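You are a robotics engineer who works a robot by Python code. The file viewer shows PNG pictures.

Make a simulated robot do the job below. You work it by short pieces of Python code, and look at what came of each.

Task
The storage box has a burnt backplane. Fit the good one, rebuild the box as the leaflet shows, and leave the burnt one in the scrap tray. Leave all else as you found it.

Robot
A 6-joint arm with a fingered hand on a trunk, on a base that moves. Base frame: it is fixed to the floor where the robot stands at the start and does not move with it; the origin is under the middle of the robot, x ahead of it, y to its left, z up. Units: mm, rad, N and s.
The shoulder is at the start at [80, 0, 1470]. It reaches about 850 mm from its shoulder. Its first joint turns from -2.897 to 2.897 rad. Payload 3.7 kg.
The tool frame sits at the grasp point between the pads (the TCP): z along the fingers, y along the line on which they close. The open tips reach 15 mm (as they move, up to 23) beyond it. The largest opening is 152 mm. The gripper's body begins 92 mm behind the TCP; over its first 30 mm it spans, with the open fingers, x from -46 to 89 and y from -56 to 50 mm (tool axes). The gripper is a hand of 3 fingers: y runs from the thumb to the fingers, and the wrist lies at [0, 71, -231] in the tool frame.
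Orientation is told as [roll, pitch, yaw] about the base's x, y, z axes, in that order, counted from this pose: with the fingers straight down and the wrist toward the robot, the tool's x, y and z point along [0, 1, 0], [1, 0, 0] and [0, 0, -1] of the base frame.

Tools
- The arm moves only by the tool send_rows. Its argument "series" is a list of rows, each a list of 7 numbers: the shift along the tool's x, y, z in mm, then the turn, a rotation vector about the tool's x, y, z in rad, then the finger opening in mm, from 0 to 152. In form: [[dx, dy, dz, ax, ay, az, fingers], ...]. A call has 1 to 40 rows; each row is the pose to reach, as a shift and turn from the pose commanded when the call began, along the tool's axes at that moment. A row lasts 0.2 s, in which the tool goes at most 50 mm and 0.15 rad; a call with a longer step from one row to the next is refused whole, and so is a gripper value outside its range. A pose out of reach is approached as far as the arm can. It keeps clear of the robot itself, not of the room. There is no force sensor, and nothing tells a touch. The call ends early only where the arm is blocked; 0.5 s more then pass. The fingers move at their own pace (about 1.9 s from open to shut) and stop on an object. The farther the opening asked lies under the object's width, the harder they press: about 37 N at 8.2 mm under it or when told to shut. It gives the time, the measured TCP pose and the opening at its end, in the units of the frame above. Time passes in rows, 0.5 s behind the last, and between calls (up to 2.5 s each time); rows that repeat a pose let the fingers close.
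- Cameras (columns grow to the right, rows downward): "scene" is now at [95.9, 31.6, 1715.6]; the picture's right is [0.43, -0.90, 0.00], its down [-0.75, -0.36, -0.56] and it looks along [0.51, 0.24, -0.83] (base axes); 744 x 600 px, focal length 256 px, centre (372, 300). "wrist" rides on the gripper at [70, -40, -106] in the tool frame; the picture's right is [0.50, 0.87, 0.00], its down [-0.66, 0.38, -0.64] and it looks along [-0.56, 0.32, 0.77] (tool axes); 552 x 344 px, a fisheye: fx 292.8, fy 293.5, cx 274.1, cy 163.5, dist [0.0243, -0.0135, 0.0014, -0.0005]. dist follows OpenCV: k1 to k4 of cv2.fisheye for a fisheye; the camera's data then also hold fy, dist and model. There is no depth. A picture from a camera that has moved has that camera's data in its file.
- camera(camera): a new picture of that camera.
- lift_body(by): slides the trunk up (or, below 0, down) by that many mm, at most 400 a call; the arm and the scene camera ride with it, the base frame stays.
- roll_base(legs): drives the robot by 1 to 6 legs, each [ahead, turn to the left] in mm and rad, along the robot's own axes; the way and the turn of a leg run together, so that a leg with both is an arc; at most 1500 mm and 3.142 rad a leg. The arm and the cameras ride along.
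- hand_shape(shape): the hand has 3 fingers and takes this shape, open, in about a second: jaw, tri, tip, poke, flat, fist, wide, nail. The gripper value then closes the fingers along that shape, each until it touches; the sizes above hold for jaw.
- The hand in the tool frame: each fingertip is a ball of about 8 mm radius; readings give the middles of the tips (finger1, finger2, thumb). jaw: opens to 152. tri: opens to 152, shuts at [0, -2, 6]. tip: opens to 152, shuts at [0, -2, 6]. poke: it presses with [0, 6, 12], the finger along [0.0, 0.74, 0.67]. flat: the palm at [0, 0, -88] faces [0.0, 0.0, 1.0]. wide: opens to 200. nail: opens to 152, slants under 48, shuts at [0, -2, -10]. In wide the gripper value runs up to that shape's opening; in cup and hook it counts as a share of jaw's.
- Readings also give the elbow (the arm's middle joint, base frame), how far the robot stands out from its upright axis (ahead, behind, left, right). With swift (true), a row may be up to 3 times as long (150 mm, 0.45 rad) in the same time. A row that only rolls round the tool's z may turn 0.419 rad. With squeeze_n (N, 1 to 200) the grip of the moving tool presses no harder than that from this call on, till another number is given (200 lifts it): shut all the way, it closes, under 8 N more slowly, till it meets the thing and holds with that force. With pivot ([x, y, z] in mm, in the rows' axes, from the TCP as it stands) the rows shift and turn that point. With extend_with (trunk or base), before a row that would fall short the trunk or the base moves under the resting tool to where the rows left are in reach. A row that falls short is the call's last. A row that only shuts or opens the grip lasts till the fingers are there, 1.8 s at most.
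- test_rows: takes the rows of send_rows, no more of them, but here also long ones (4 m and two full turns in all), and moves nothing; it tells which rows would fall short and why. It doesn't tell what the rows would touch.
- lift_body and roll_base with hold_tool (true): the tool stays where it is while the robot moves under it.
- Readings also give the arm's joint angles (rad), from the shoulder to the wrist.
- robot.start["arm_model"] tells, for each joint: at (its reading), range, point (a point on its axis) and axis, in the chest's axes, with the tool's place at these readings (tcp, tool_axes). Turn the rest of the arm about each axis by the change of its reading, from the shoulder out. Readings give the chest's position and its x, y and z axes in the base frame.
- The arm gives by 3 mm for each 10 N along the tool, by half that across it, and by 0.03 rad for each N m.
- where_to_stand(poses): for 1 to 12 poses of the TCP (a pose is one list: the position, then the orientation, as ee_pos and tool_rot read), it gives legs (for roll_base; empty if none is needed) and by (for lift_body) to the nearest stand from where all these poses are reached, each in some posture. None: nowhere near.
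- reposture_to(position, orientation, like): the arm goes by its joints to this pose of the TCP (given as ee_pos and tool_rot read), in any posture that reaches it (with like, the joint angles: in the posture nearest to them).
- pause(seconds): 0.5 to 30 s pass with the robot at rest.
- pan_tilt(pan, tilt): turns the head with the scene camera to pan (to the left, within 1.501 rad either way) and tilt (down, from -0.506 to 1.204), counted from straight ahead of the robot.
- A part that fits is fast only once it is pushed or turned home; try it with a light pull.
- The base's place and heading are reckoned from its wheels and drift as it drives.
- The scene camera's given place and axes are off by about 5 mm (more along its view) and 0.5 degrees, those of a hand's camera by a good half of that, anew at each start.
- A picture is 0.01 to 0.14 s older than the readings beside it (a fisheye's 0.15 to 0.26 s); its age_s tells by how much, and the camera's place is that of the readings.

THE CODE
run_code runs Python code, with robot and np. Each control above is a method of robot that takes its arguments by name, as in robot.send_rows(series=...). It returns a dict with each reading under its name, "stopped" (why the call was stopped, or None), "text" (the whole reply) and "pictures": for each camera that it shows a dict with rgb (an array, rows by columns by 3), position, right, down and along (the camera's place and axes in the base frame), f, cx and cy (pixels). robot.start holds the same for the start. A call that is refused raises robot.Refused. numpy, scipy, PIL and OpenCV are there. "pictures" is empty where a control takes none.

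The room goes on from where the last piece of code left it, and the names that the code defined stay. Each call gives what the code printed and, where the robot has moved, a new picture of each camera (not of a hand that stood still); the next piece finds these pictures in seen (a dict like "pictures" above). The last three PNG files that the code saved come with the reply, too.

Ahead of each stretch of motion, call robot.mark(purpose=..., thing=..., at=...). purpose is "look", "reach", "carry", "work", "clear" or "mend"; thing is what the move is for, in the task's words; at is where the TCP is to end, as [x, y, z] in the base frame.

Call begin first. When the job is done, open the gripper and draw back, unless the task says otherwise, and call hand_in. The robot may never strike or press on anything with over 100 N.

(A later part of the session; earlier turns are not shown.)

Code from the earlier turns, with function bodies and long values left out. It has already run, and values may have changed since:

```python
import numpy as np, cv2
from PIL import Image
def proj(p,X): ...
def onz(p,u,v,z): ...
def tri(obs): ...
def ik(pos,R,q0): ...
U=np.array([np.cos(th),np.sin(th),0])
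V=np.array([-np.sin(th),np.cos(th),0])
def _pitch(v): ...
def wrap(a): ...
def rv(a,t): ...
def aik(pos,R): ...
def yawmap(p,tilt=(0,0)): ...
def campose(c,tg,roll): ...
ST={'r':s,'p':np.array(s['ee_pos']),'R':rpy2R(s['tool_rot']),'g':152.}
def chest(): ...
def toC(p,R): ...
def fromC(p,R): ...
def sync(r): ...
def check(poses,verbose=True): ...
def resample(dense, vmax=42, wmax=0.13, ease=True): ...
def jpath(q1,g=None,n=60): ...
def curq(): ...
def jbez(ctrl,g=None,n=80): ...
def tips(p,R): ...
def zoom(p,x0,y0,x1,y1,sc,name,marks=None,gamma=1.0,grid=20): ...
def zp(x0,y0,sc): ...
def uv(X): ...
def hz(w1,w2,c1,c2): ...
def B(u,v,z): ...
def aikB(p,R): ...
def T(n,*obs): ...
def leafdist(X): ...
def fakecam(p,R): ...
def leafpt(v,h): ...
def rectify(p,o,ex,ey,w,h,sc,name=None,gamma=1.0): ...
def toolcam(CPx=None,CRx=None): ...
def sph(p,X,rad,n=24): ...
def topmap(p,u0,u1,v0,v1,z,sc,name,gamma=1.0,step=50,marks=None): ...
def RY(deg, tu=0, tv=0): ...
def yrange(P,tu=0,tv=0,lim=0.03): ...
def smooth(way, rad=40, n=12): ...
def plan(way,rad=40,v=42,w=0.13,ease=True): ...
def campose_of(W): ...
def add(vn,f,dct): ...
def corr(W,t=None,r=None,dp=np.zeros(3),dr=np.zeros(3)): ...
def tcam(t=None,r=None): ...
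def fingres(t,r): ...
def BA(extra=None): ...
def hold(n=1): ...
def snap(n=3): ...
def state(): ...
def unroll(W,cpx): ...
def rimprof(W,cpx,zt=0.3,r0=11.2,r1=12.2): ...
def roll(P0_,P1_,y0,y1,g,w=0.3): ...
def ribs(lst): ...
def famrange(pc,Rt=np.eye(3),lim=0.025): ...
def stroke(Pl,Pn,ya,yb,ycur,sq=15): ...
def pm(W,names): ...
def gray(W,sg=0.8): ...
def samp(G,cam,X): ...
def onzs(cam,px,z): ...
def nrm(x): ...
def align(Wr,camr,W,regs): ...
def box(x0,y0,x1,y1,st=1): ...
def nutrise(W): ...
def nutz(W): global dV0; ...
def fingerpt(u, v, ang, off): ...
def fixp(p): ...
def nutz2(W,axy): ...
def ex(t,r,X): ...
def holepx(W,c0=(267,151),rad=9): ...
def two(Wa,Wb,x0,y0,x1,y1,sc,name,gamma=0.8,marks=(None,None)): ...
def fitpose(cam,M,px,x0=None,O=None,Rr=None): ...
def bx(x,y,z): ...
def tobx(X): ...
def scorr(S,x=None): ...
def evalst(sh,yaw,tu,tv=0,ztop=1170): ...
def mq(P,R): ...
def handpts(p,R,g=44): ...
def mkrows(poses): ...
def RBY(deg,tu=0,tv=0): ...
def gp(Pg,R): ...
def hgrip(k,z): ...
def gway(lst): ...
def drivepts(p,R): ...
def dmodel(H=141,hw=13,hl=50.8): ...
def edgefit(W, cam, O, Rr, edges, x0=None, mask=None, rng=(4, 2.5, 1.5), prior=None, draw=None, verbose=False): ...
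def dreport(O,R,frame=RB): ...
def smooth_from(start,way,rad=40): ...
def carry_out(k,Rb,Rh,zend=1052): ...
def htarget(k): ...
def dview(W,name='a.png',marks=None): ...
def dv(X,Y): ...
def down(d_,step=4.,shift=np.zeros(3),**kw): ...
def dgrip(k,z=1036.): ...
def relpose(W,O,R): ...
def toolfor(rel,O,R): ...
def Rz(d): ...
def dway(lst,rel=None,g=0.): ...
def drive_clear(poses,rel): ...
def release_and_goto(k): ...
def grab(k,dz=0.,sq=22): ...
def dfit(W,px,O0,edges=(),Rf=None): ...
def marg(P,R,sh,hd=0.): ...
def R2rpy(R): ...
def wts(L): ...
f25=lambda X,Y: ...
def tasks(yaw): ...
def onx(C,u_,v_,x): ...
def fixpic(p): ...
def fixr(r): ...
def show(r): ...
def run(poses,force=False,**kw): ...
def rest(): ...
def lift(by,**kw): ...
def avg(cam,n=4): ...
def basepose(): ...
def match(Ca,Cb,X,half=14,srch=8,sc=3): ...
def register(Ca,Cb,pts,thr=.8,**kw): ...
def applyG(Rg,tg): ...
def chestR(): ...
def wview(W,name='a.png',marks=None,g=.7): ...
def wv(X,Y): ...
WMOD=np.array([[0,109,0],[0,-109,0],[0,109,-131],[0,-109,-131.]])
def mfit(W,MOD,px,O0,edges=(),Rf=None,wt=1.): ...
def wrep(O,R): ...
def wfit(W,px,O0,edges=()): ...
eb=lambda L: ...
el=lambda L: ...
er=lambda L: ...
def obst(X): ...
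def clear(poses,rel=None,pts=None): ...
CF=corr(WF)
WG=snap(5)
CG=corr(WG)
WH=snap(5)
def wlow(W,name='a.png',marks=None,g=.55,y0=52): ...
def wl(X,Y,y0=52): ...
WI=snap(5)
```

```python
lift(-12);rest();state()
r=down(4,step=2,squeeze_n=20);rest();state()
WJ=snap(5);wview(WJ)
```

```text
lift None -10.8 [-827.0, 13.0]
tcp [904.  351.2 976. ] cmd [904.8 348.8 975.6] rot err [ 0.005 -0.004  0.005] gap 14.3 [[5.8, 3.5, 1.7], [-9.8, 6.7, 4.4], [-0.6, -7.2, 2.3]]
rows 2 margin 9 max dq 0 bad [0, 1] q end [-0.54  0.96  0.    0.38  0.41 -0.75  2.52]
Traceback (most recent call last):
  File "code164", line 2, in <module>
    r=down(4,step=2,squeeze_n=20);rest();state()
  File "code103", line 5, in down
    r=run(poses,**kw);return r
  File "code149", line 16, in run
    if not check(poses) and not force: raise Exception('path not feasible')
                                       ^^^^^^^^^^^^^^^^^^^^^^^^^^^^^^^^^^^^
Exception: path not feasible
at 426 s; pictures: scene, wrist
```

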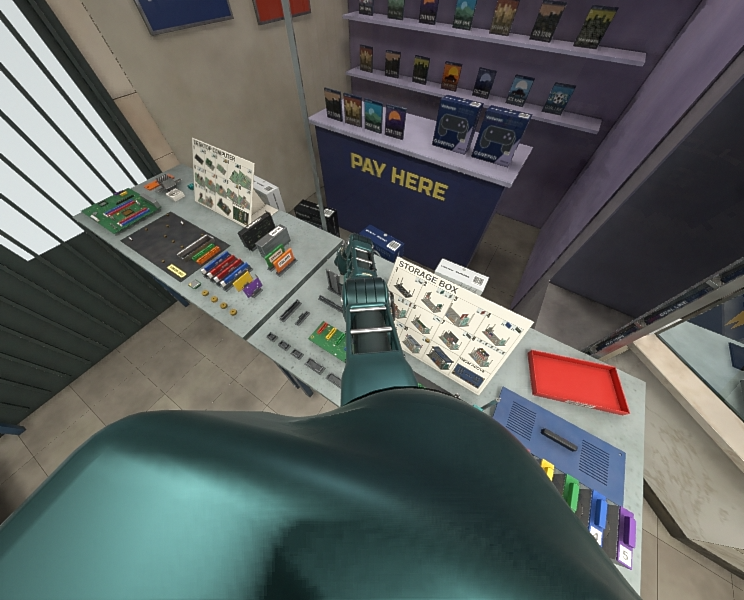

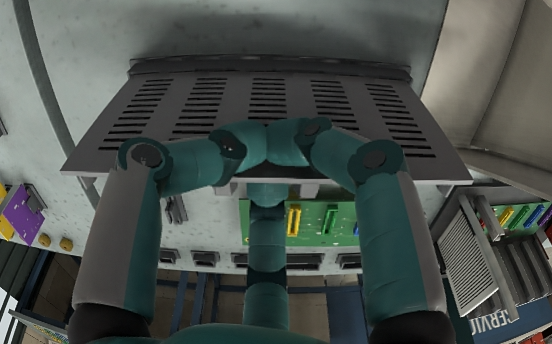

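```python
lift(-3);rest();state()
WJ=snap(5);wview(WJ)
```

```text
lift None -3.3 [-824.0, 16.0]
tcp [904.5 350.4 977.1] cmd [904.8 348.8 972.6] rot err [ 0.007 -0.006  0.005] gap 14.2 [[5.8, 3.5, 1.7], [-9.8, 6.7, 4.4], [-0.6, -7.2, 2.3]]
at 427 s; pictures: scene, wrist, a.png
```

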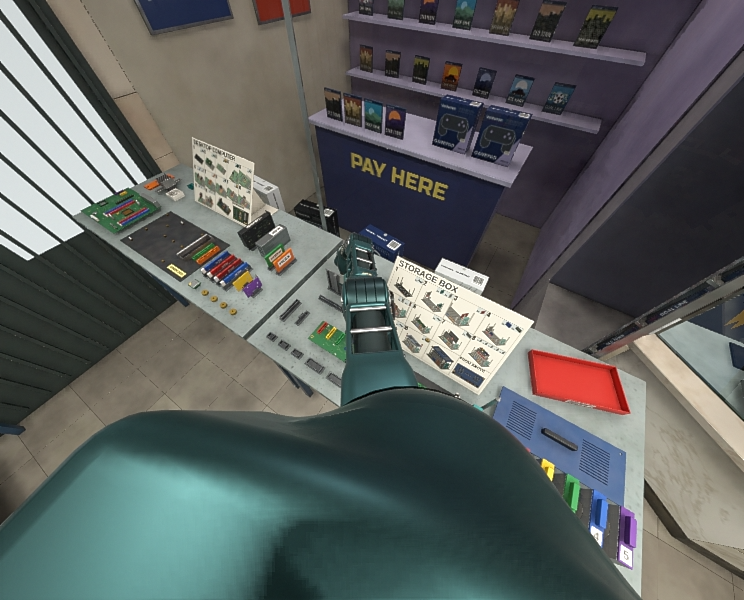

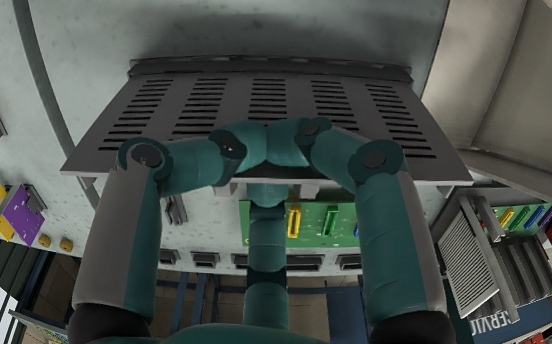

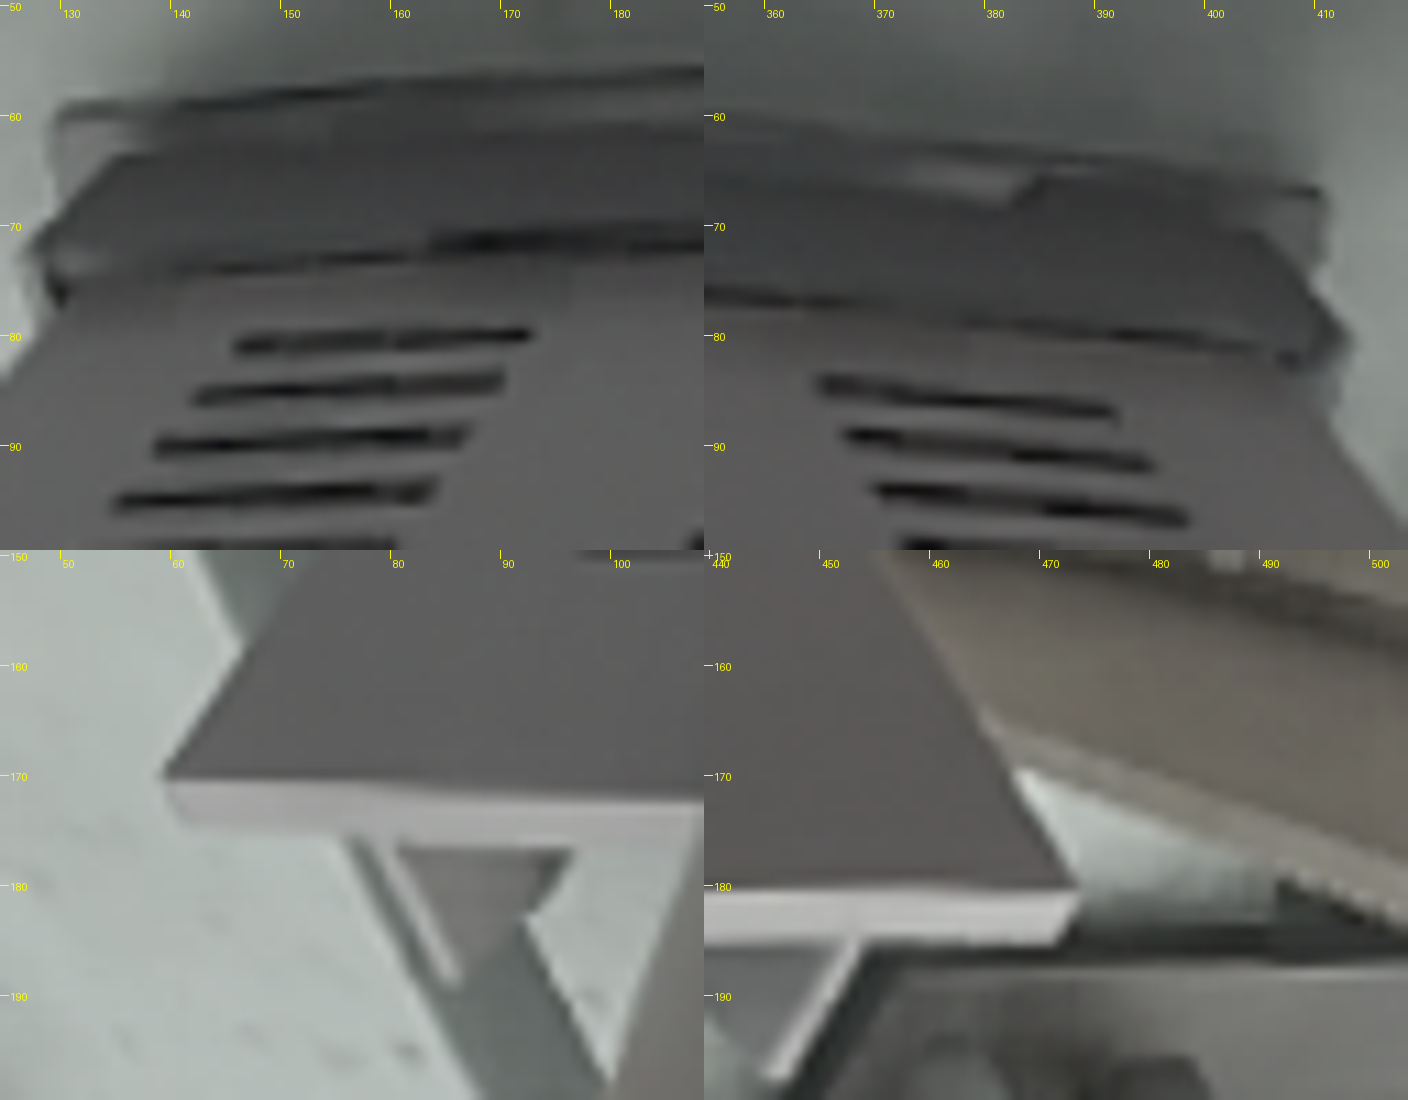

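```python
WREL={'rear':(np.array(ST['r']['ee_pos']),ST['R'].copy(),WJ)}
pa,Ra=ST['p'].copy(),ST['R'].copy()
robot.mark(purpose='clear',thing='rear side wall',at=[float(x) for x in pa+[0,0,60]])
run([(pa+[0,0,3],Ra,12.),(pa+[0,0,4],Ra,28.),(pa+[0,0,5],Ra,40.),(pa+[0,0,6],Ra,40.)],squeeze_n=10)
lift(15)
Pf=bx(-41,21,1040)
robot.mark(purpose='reach',thing='front side wall',at=[float(x) for x in bx(-41,21,982)])
poses=plan([(ST['p']+[0,0,45],Ra,40.),(B(760,190,1082),RBY(232),40.),(bx(-10,100,1078),RBY(228),40.),(bx(-38,28,1058),RBY(236),40.),(Pf,RBY(240),40.)],rad=[25,60,30,15],v=44)
ok=check(poses);c_=clear(poses)
if ok and c_>12:
    run(poses);rest();state()
    WK=snap(5);Image.fromarray((255*(WK['rgb']/255.)**.7).astype(np.uint8)).resize((1380,860),Image.BICUBIC).save('a.png')
```

```text
rows 4 margin 0.35 max dq 0.02 bad [] q end [-0.53  0.95  0.    0.43  0.39 -0.79  2.55]
{'stopped': None, 't': 428.2, 'finger_gap': 40.5, 'joint angles': [-0.538, 0.922, 0.0, 0.499, 0.379, -0.82, 2.559], 'robot x, y, heading': [363.4, 23.2, 0.341]} chest z 1464.3
meas-cmd uv [-1.6  0.7  1.6] [ 0.002 -0.004  0.005]
lift None 13.8 [-839.0, 1.0]
rows 14 margin 0.037 max dq 0.36 bad [] q end [ 0.36 -0.23  0.    2.46  0.71 -1.9   2.22]
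{'hand post': 26.9, 'hand leaf': 47.1}
rows 14 margin 0.037 max dq 0.36 bad [] q end [ 0.36 -0.23  0.    2.46  0.71 -1.9   2.22]
{'stopped': None, 't': 432.3, 'finger_gap': 39.6, 'joint angles': [0.36, -0.23, 0.0, 2.456, 0.716, -1.897, 2.211], 'robot x, y, heading': [363.4, 23.2, 0.341]} chest z 1478.0
meas-cmd uv [ 0.4 -0.1 -0.6] [0.005 0.002 0.003]
tcp [ 659.1  -28.6 1039.7] cmd [ 658.7  -28.5 1040. ] rot err [ 0.004 -0.     0.003] gap 39.6 [[24.6, 13.8, 5.9], [-25.1, 13.8, 6.2], [0.2, -29.3, 6.5]]
at 433 s; pictures: scene, wrist, a.png
```

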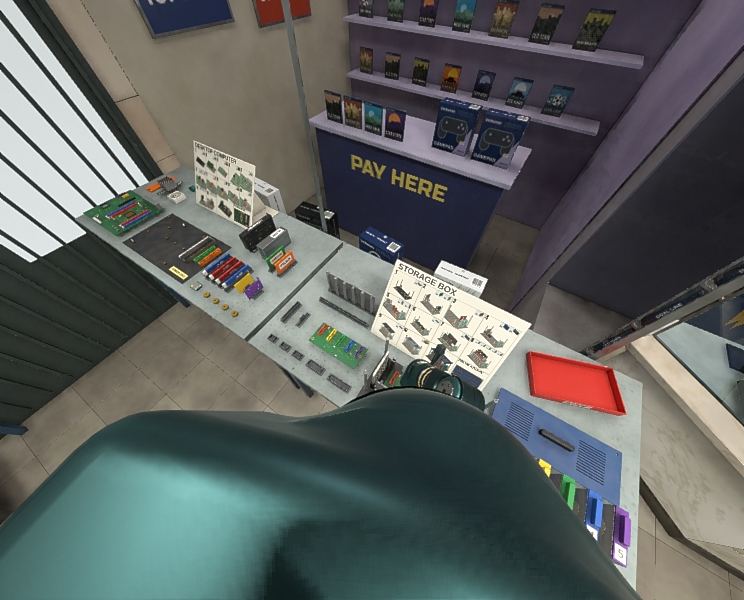

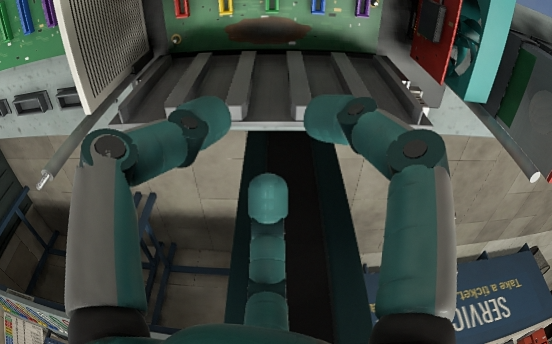

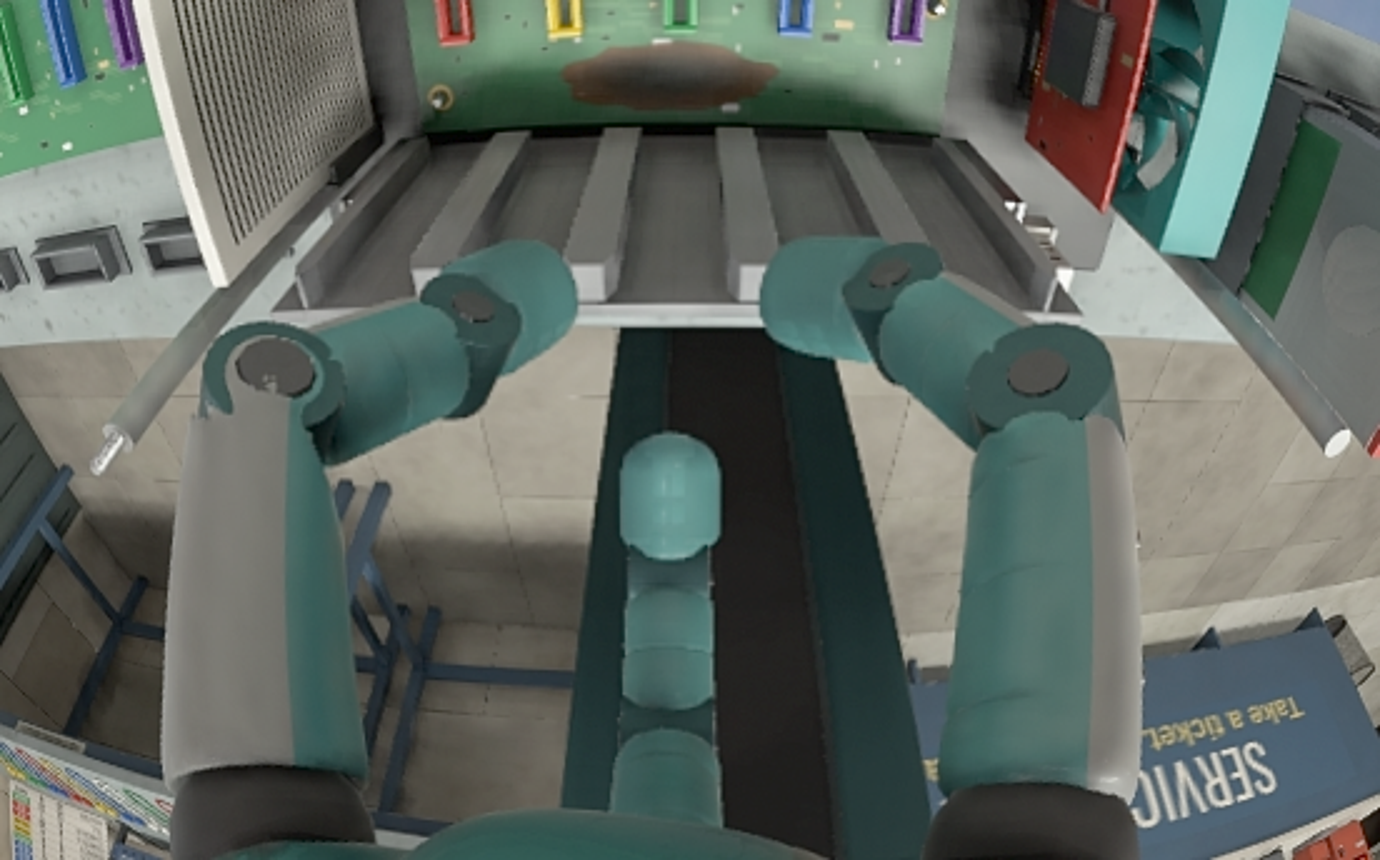

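```python
zoom(WK,210,40,330,140,10,'a.png',gamma=.7,grid=10)
zoom(WK,100,30,200,135,10,'b.png',gamma=.7,grid=10)
zoom(WK,350,0,450,135,8,'c.png',gamma=.7,grid=10)
```

```text
at 433 s; pictures: a.png, b.png, c.png
```

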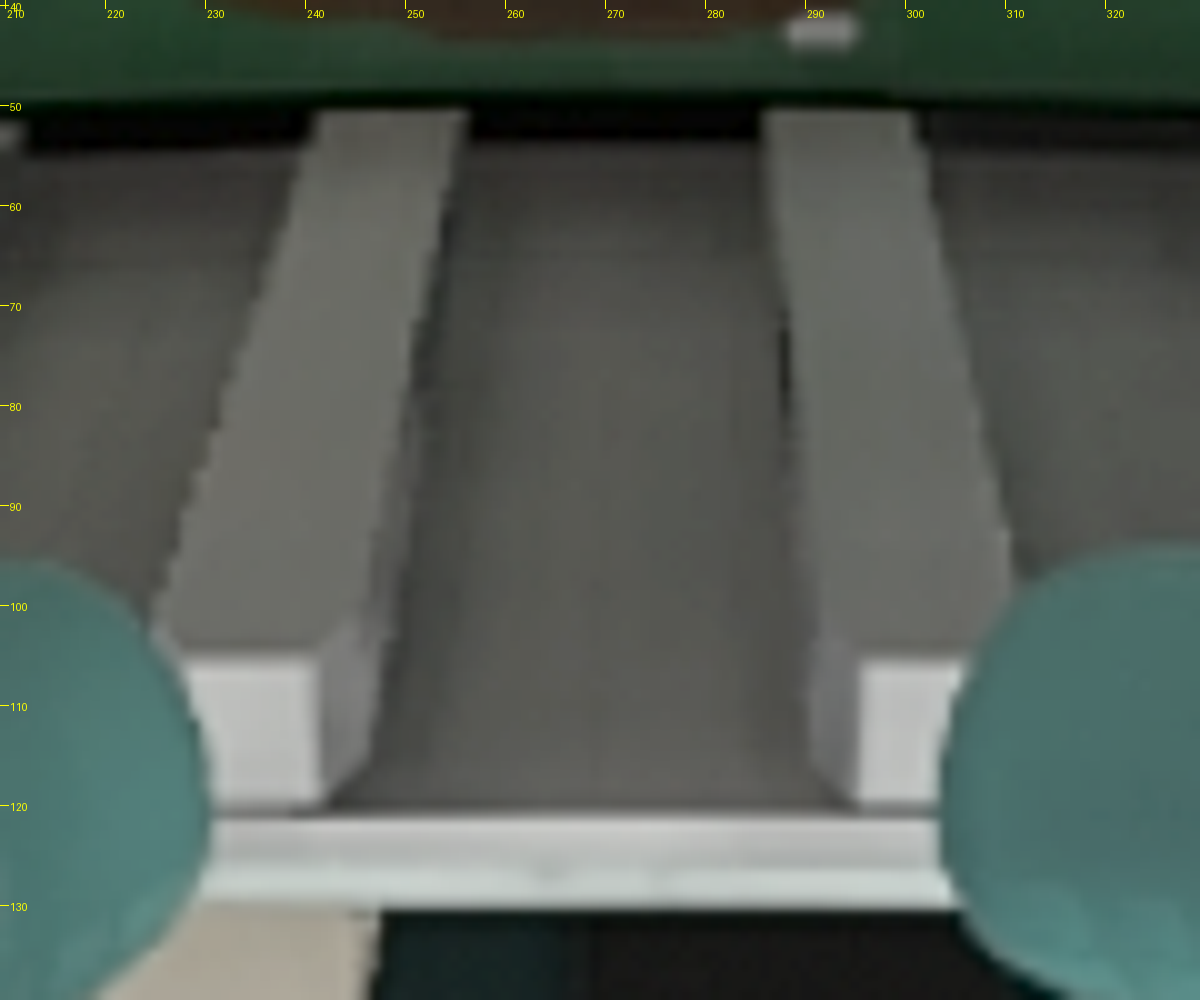

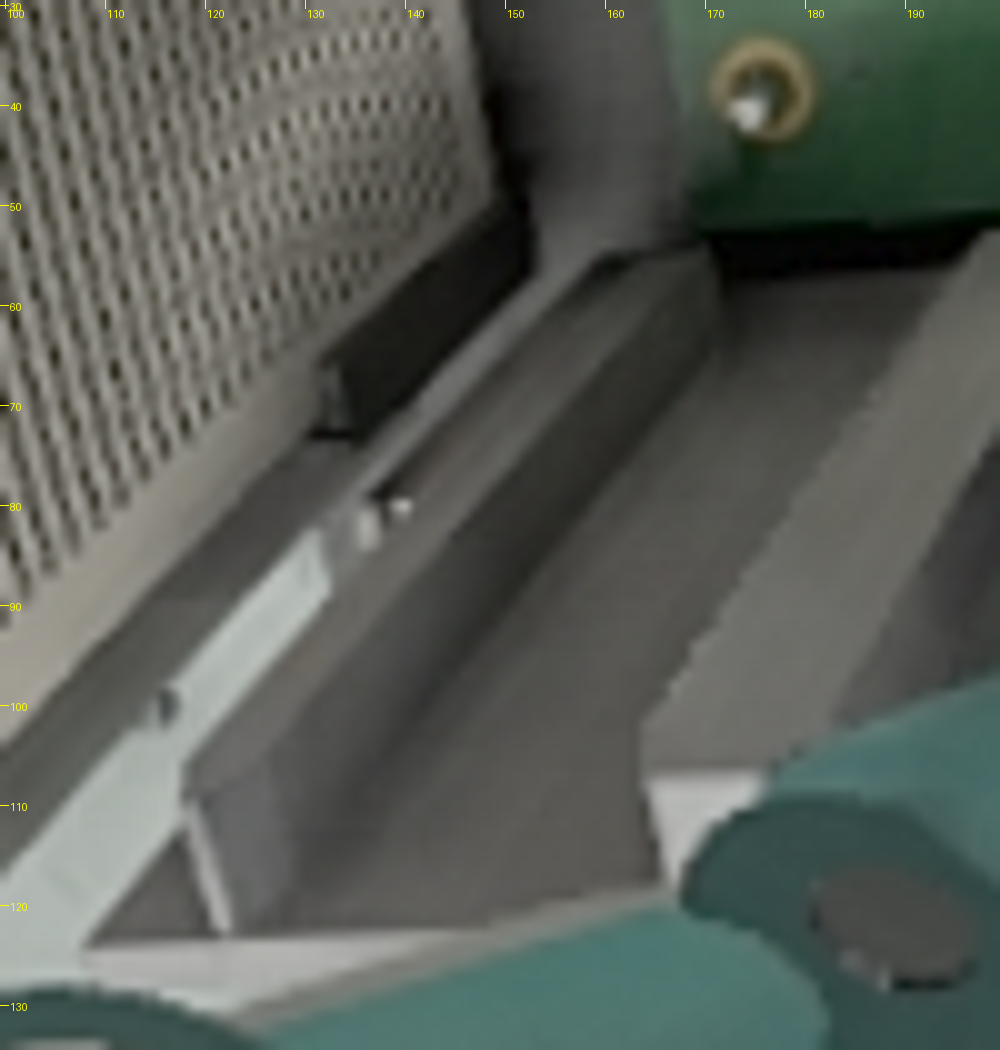

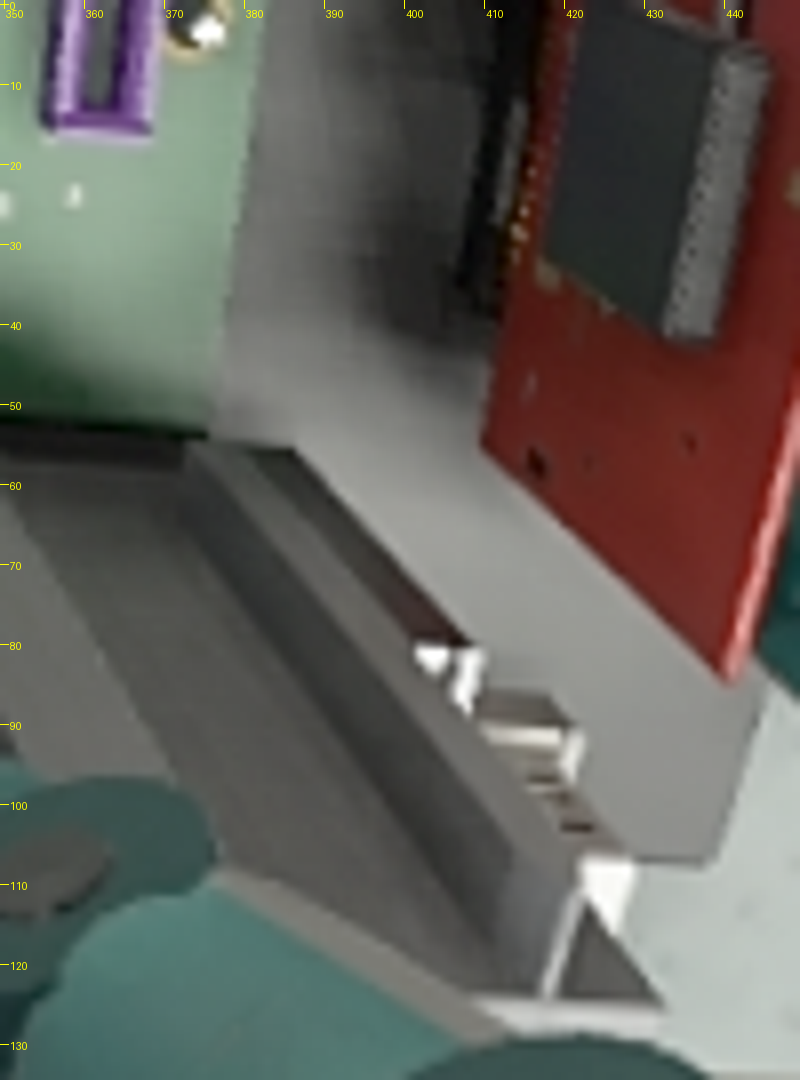

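```python
CK=corr(WK);za=zp(210,40,10);zb=zp(100,30,10);zc=zp(350,0,8)
print('cam',tobx(CK['position']))
print('top inner',[tobx(onz(CK,*q,995)) for q in (za(585,815),zb(82,948),zc(668,1005))],'outer',tobx(onz(CK,*za(585,868),995)))
print('rib top',[tobx(onz(CK,*za(*q),994)) for q in ((315,657),(860,660),(320,805),(860,805))])
for x in (-41,-42,-43): print(x,'chamfer start',[tobx(onx(CK,*za(*q),x)) for q in ((362,620),(818,622))],'rib bottom',[tobx(onx(CK,*za(*q),x)) for q in ((315,110),(468,112),(762,112),(915,112))])
for x in (-51,-52): print(x,'wall bottom',tobx(onx(CK,*za(610,142),x)))
for z in (870,872,874): print(z,'board front',[tobx(onz(CK,*q,z)) for q in (za(610,92),zb(692,232),zc(208,428))],'ring',tobx(onz(CK,*zb(763,90),z)),tobx(onz(CK,*zc(195,18),z)))
```

```text
cam [  44.7   17.1 1145.4]
top inner [array([-48.5,  21.7, 995. ]), array([-48.3, 129.9, 995. ]), array([-48., -87., 995.])] outer [-52.3  21.7 995. ]
rib top [array([-38.1,  37.5, 994. ]), array([-38.3,   5.5, 994. ]), array([-48.4,  37.8, 994. ]), array([-48.3,   5.1, 994. ])]
-41 chamfer start [array([-41. ,  35.7, 984. ]), array([-41. ,   7.4, 984.2])] rib bottom [array([-41. ,  49.4, 882. ]), array([-41. ,  35.1, 883.4]), array([-41. ,   8.2, 883.3]), array([-41. ,  -6. , 882.4])]
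-42 chamfer start [array([-42. ,  35.9, 982.1]), array([-42. ,   7.3, 982.3])] rib bottom [array([-42. ,  49.8, 878.9]), array([-42. ,  35.3, 880.3]), array([-42. ,   8.1, 880.2]), array([-42. ,  -6.2, 879.3])]
-43 chamfer start [array([-43. ,  36.2, 980.3]), array([-43. ,   7.2, 980.4])] rib bottom [array([-43. ,  50.2, 875.8]), array([-43. ,  35.5, 877.2]), array([-43. ,   8. , 877.2]), array([-43. ,  -6.5, 876.3])]
-51 wall bottom [-51.   22.5 862.7]
-52 wall bottom [-52.   22.6 859.8]
870 board front [array([-43.4,  22.3, 870. ]), array([-43.2, 124.4, 870. ]), array([-43.1, -81.9, 870. ])] ring [-28.9 114.7 870. ] [  8.3 -73.2 870. ]
872 board front [array([-42.7,  22.3, 872. ]), array([-42.5, 123.6, 872. ]), array([-42.5, -81.2, 872. ])] ring [-28.4 114.  872. ] [  8.6 -72.5 872. ]
874 board front [array([-42.1,  22.3, 874. ]), array([-41.9, 122.9, 874. ]), array([-41.8, -80.5, 874. ])] ring [-27.8 113.3 874. ] [  8.9 -71.9 874. ]
at 433 s; pictures: none, as the robot has not moved
```

```python
Rw=RBY(240);Pg=bx(-37,21.6,982)
run(plan([(bx(-38.5,21.6,1015),Rw,40.),(bx(-38.5,21.6,982),Rw,38.)],rad=10,v=16));state()
WL0=None
run([(Pg,Rw,26.),(Pg,Rw,12.),(Pg,Rw,0.),(Pg,Rw,0.)],squeeze_n=20);rest();state()
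WL0=snap(4)
robot.mark(purpose='work',thing='front side wall',at=[float(x) for x in Pg+[0,0,14]])
run([(Pg+[0,0,d_],Rw,0.) for d_ in (2,4,7,10,14)],squeeze_n=20);rest();state()
WL=snap(4)
Image.fromarray((255*(WL['rgb']/255.)**.7).astype(np.uint8)).resize((1380,860),Image.BICUBIC).save('a.png')
```

```text
rows 6 margin 0.118 max dq 0.05 bad [] q end [ 0.35 -0.3   0.    2.28  0.67 -1.7   2.05]
{'stopped': None, 't': 434.4, 'finger_gap': 38.3, 'joint angles': [0.358, -0.302, 0.0, 2.269, 0.675, -1.696, 2.044], 'robot x, y, heading': [363.4, 23.2, 0.341]} chest z 1478.0
meas-cmd uv [-0.7 -0.8 -1.1] [0.005 0.002 0.001]
tcp [660.4 -28.6 980.9] cmd [661.2 -27.9 982. ] rot err [0.005 0.002 0.001] gap 38.3 [[23.8, 13.8, 5.1], [-25.1, 13.8, 6.2], [0.4, -27.5, 6.1]]
rows 4 margin 0.292 max dq 0.01 bad [] q end [ 0.35 -0.3   0.    2.27  0.67 -1.7   2.06]
{'stopped': None, 't': 435.8, 'finger_gap': 14.9, 'joint angles': [0.354, -0.298, 0.0, 2.262, 0.672, -1.7, 2.049], 'robot x, y, heading': [363.4, 23.2, 0.341]} chest z 1479.5
meas-cmd uv [-3.6 -1.  -1.4] [0.003 0.01  0.003]
tcp [659.  -28.8 980.7] cmd [662.7 -27.9 982. ] rot err [0.003 0.01  0.003] gap 14.9 [[6.0, 3.3, 1.4], [-15.4, 8.8, 5.6], [-0.2, -5.9, 2.1]]
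rows 5 margin 0.257 max dq 0.01 bad [] q end [ 0.35 -0.28  0.    2.31  0.67 -1.74  2.09]
{'stopped': None, 't': 437.6, 'finger_gap': 14.8, 'joint angles': [0.349, -0.286, 0.0, 2.307, 0.675, -1.742, 2.087], 'robot x, y, heading': [363.4, 23.2, 0.341]} chest z 1479.5
meas-cmd uv [-1.8  0.8 -2.6] [-0.     0.006  0.004]
tcp [661.  -27.1 993.4] cmd [662.7 -27.9 996. ] rot err [0.003 0.009 0.006] gap 14.8 [[6.0, 3.3, 1.4], [-15.4, 8.8, 5.6], [-0.2, -5.9, 2.1]]
at 438 s; pictures: scene, wrist, a.png
```

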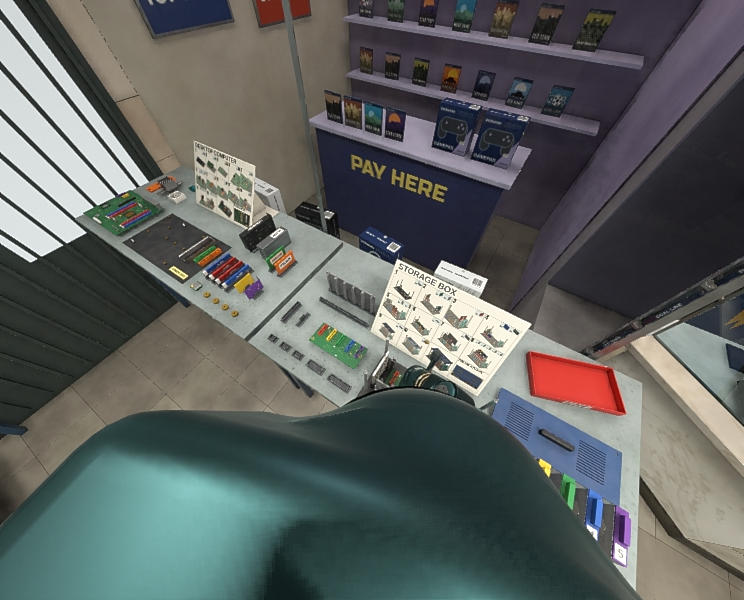

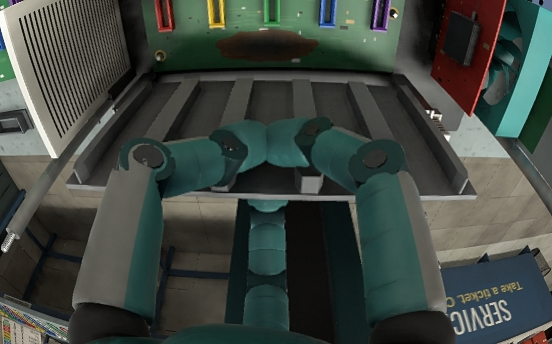

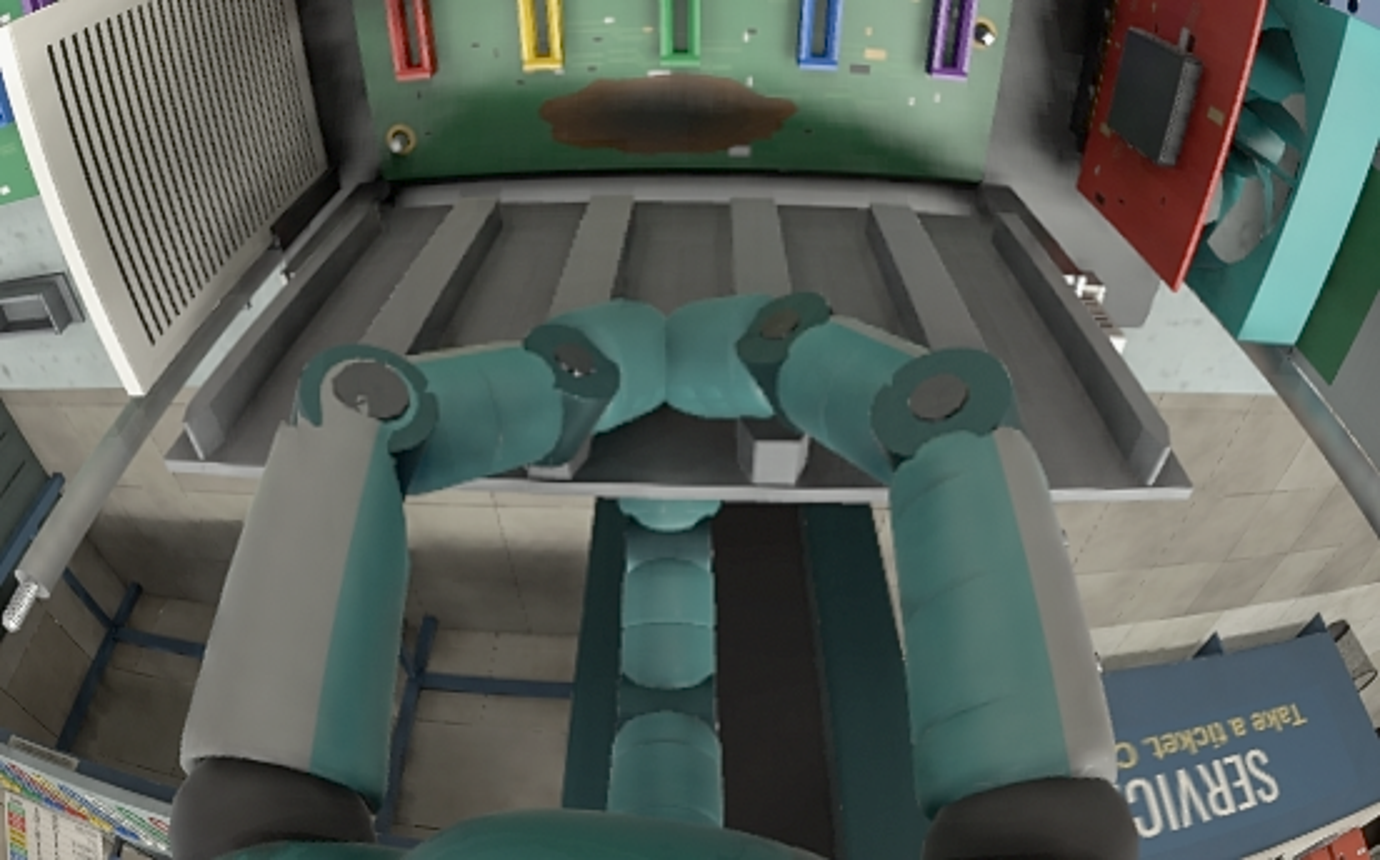

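```python
def wview(W,name='a.png',marks=None,g=.7,y1=50,y2=150):
    ims=[];WV[:]=[(125,y1),(355,y1),(45,y2),(440,y2)]
    for (x0,y0) in WV:
        zoom(W,x0,y0,x0+64,y0+50,11,name,gamma=g,grid=10,marks=marks);ims.append(np.array(Image.open(name)))
    Image.fromarray(np.vstack([np.hstack(ims[:2]),np.hstack(ims[2:])])).save(name)
WV=[]
def wv(X,Y):
    x0,y0=WV[int(X>=704)+2*int(Y>=550)];return zp(x0,y0,11)(X%704,Y%550)
wview(WL,'a.png',g=.55,y1=60,y2=160)
```

```text
at 438 s; pictures: a.png
```

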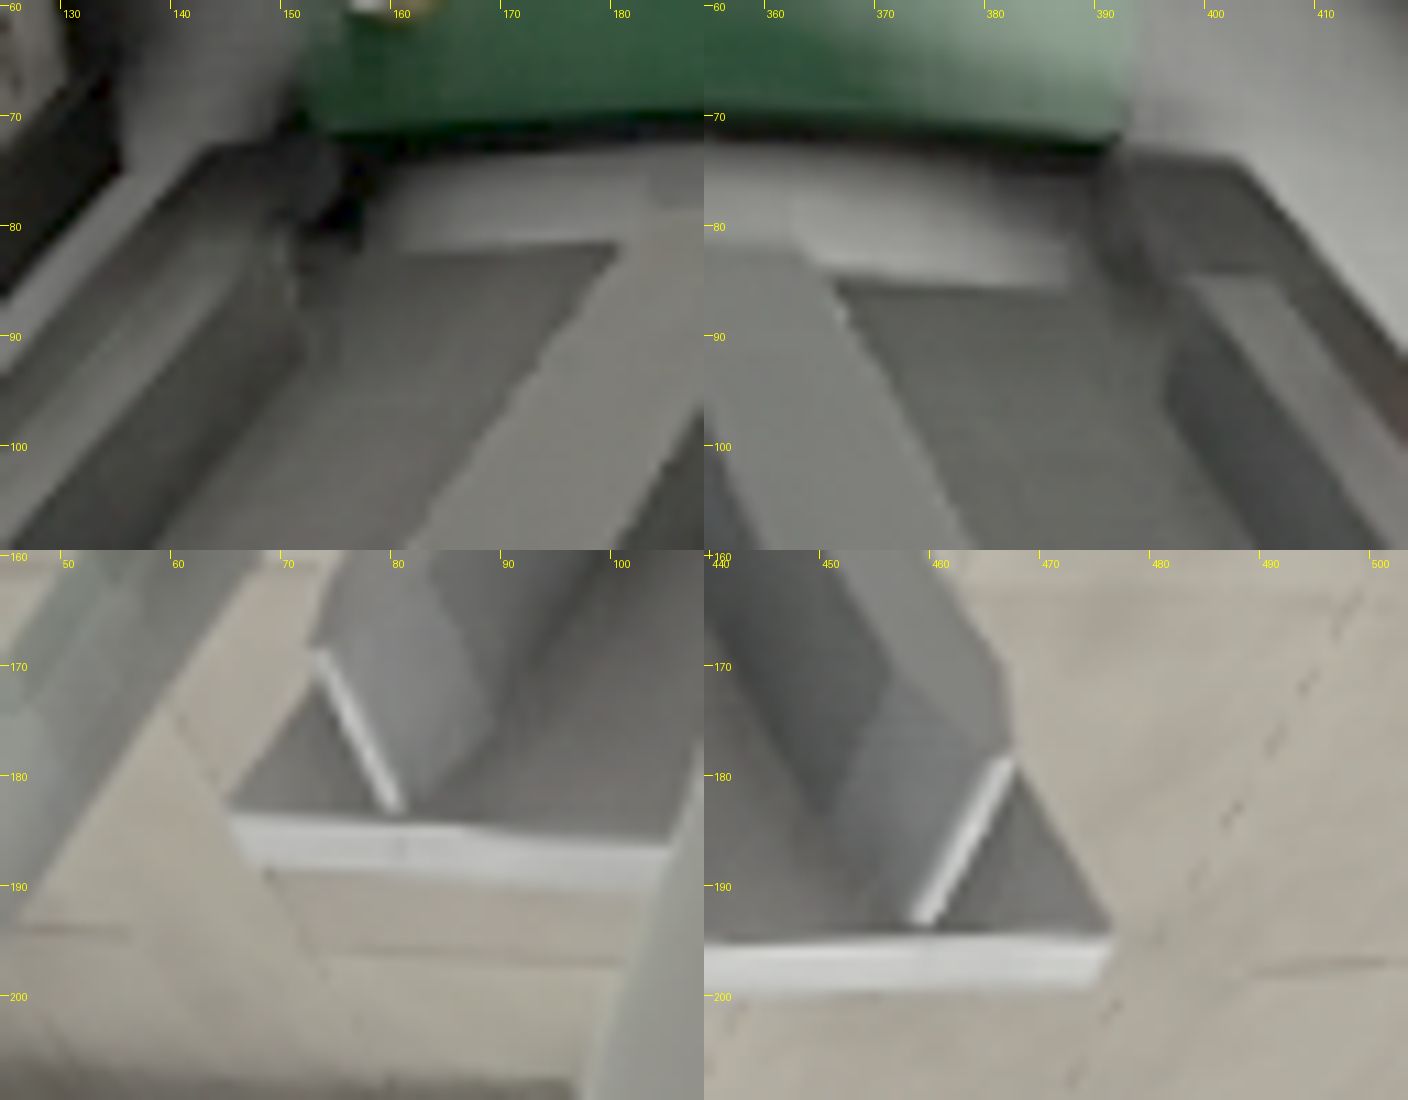

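```python
WMOD[2:,2]=-125
O,R=wfit(WL,{0:wv(224,813),1:wv(1117,937)},bx(-48,21,1008),eb([(420,252),(600,242),(850,279),(1060,291)])+el([(305,690)])+er([(1025,780)]))
print(tobx(np.array(ST['r']['ee_pos'])),tobx(ST['p']))
```

```text
top [ 650.8  -27.3 1008.9] [ -48.8   22.1 1008.9] rot(box) deg [-1.59  1.29  0.02] BL [648.4  78.2 880.9] [-51.7 127.6 880.9] BR [ 647.6 -139.7  887. ] [-51.6 -90.3 887. ]
res 0.27 0.15
[-38.7  22.4 993.4] [-37.   21.6 996. ]
at 438 s; pictures: none, as the robot has not moved
```

```python
robot.mark(purpose='carry',thing='front side wall',at=[float(x) for x in B(850,351,974)])
P1=bx(-40.5,21,1004);P2=bx(-40.5,21,1050)
run(plan([(P1,Rw,0.),(P2,Rw,0.)],rad=4,v=13),squeeze_n=20);rest();state()
WM=snap(5);wview(WM,'a.png',g=.55,y1=60,y2=160)
Image.fromarray((255*(WM['rgb']/255.)**.7).astype(np.uint8)).resize((1380,860),Image.BICUBIC).save('b.png')
```

```text
rows 7 margin 0.075 max dq 0.04 bad [] q end [ 0.36 -0.21  0.    2.48  0.72 -1.93  2.24]
{'stopped': None, 't': 440.0, 'finger_gap': 13.4, 'joint angles': [0.361, -0.211, 0.0, 2.48, 0.724, -1.93, 2.241], 'robot x, y, heading': [363.5, 23.2, 0.341]} chest z 1478.2
meas-cmd uv [ 0.5 -1.3 -0.9] [0.007 0.002 0.002]
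tcp [ 659.6  -29.8 1048.9] cmd [ 659.2  -28.5 1050. ] rot err [0.007 0.002 0.002] gap 13.4 [[6.0, 3.3, 1.4], [-15.4, 9.5, 6.9], [-0.2, -5.9, 2.1]]
at 440 s; pictures: scene, wrist, a.png, b.png
```

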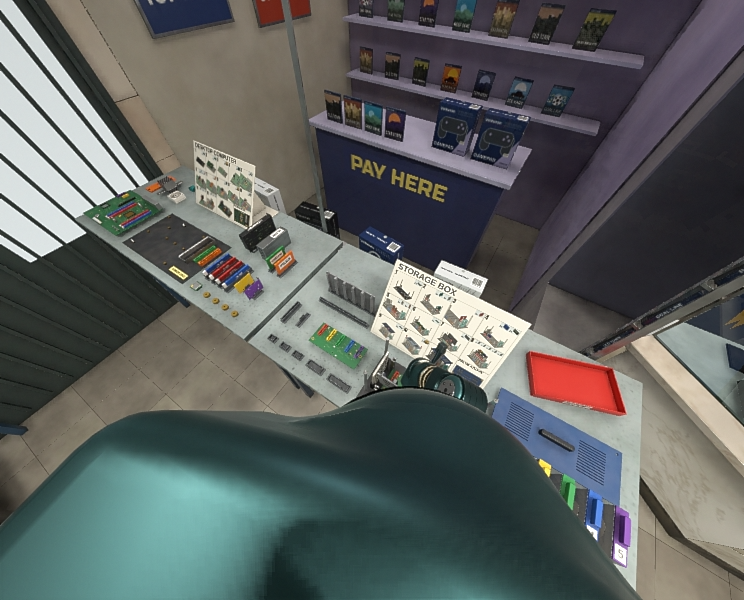

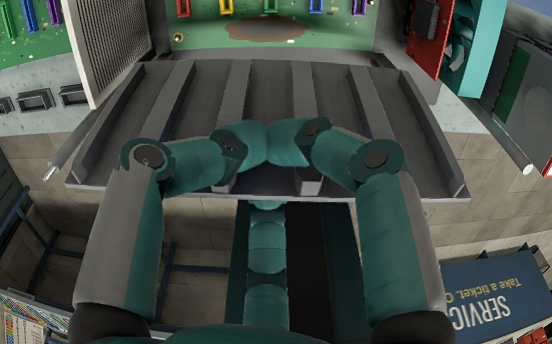

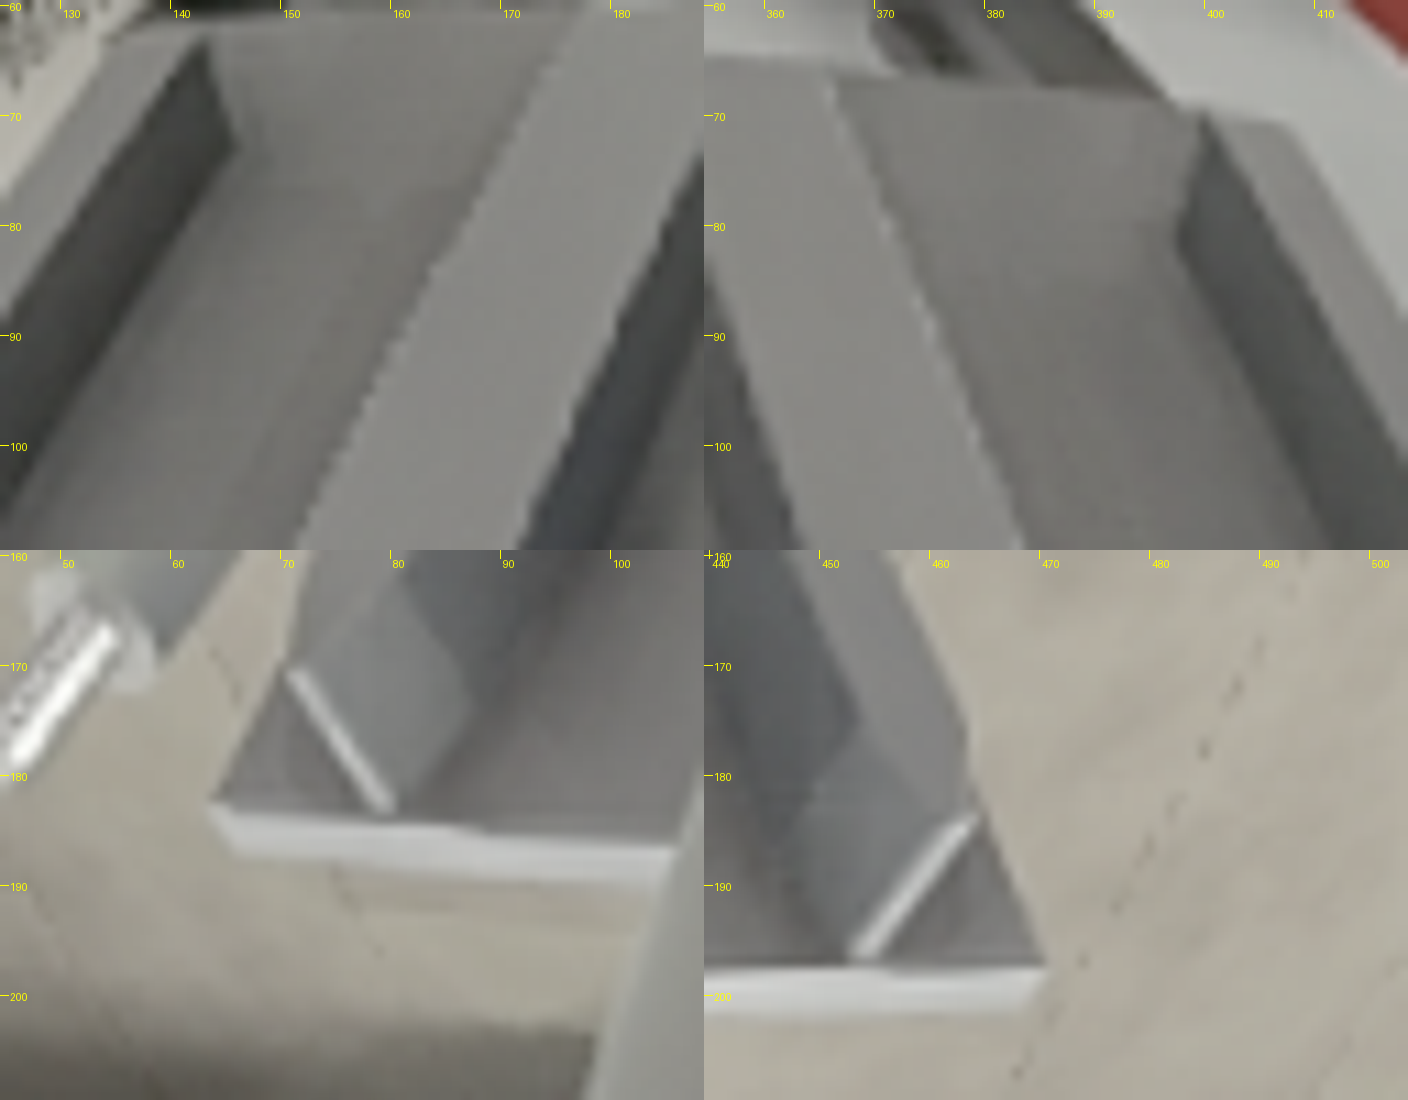

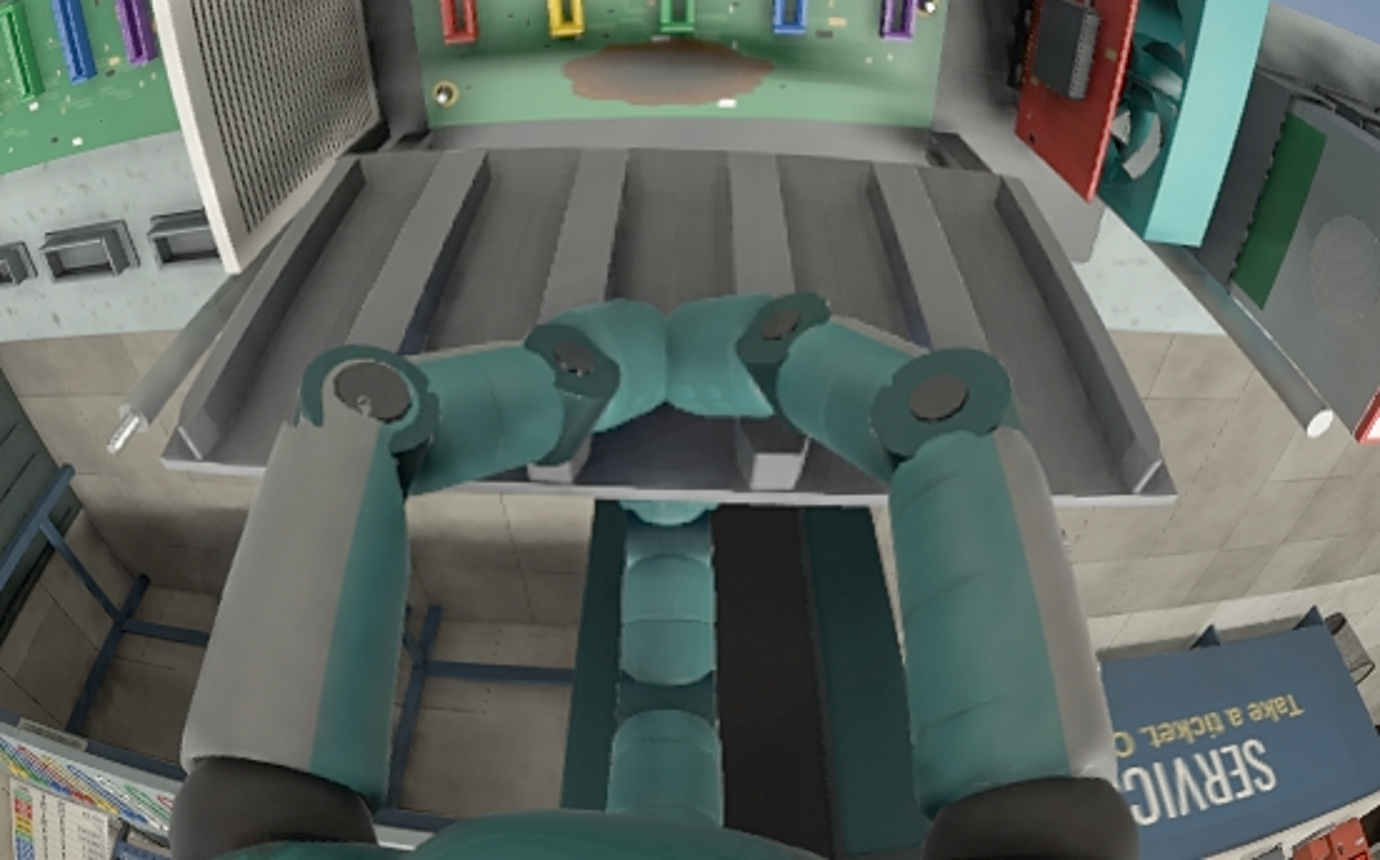

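```python
print([tobx(onx(CK,*q,-38.2))-[-48.3,21.55,995] for q in (zb(700,250),zc(188,445),zc(237,447),za(315,110),za(468,112),za(762,112),za(915,112),zb(640,728),zb(985,233))])
FM=np.array([[0,109,0],[0,-109,0],[0,109,-125],[0,-109,-125.],[10,93.3,-103.5],[10,-93.3,-103.5],[10,99,-103.5],[10,-99,-103.5],[10,66.8,-103.5],[10,66.8,-8],[10,-66.8,-103.5],[10,-66.8,-8],[10,53.2,-103.5],[10,53.2,-8],[10,-53.2,-103.5],[10,-53.2,-8]])
def ffit(W,px,O0,edges=()):
    O,R,f=mfit(W,FM,px,O0,edges);wrep(O,R);print('res',np.sqrt(np.mean(f**2)).round(2),f.round(1));return O,R
E_=lambda ij,L:[(ij,wv(*q)) for q in L]
O,R=ffit(WM,{0:wv(209,805),1:wv(1049,968),4:wv(207,36),5:wv(1205,110),7:wv(1290,122)},bx(-48,21,1064),eb([(400,15),(900,80),(1150,101)])+E_((8,9),[(560,30),(300,535)])+E_((10,11),[(838,100),(1020,540)])+E_((12,13),[(700,160),(520,540)])+E_((14,15),[(710,265),(800,540)]))
wview(WM,'a.png',g=.55,y1=50,y2=160,marks=proj(corr(WM),O+FM@R.T))
```

```text
[array([  10.1 ,   94.05, -103.7 ]), array([  10.1 ,  -93.25, -102.5 ]), array([  10.1 ,  -99.55, -103.3 ]), array([  10.1 ,   26.75, -104.4 ]), array([  10.1 ,   12.95, -103.1 ]), array([  10.1 ,  -13.05, -103.2 ]), array([  10.1 ,  -26.75, -104.  ]), array([10.1 , 66.65, -7.6 ]), array([  10.1 ,   66.05, -102.8 ])]
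top [ 647.   -27.1 1062.7] [ -52.7   22.3 1062.7] rot(box) deg [-0.94 -8.36 -1.23] BL [668.1  79.5 937.4] [-32.  129.  937.4] BR [ 662.2 -138.4  940.6] [-37.  -88.9 940.6]
res 0.66 [-0.5  0.1  0.5 -0.4  0.1  0.2  0.3  1.  -0.4  0.8  0.8  1.3  0.6  0.7 -0.6  0.3  0.4  0.3  0.8 -1.  -1. ]
at 440 s; pictures: a.png
```

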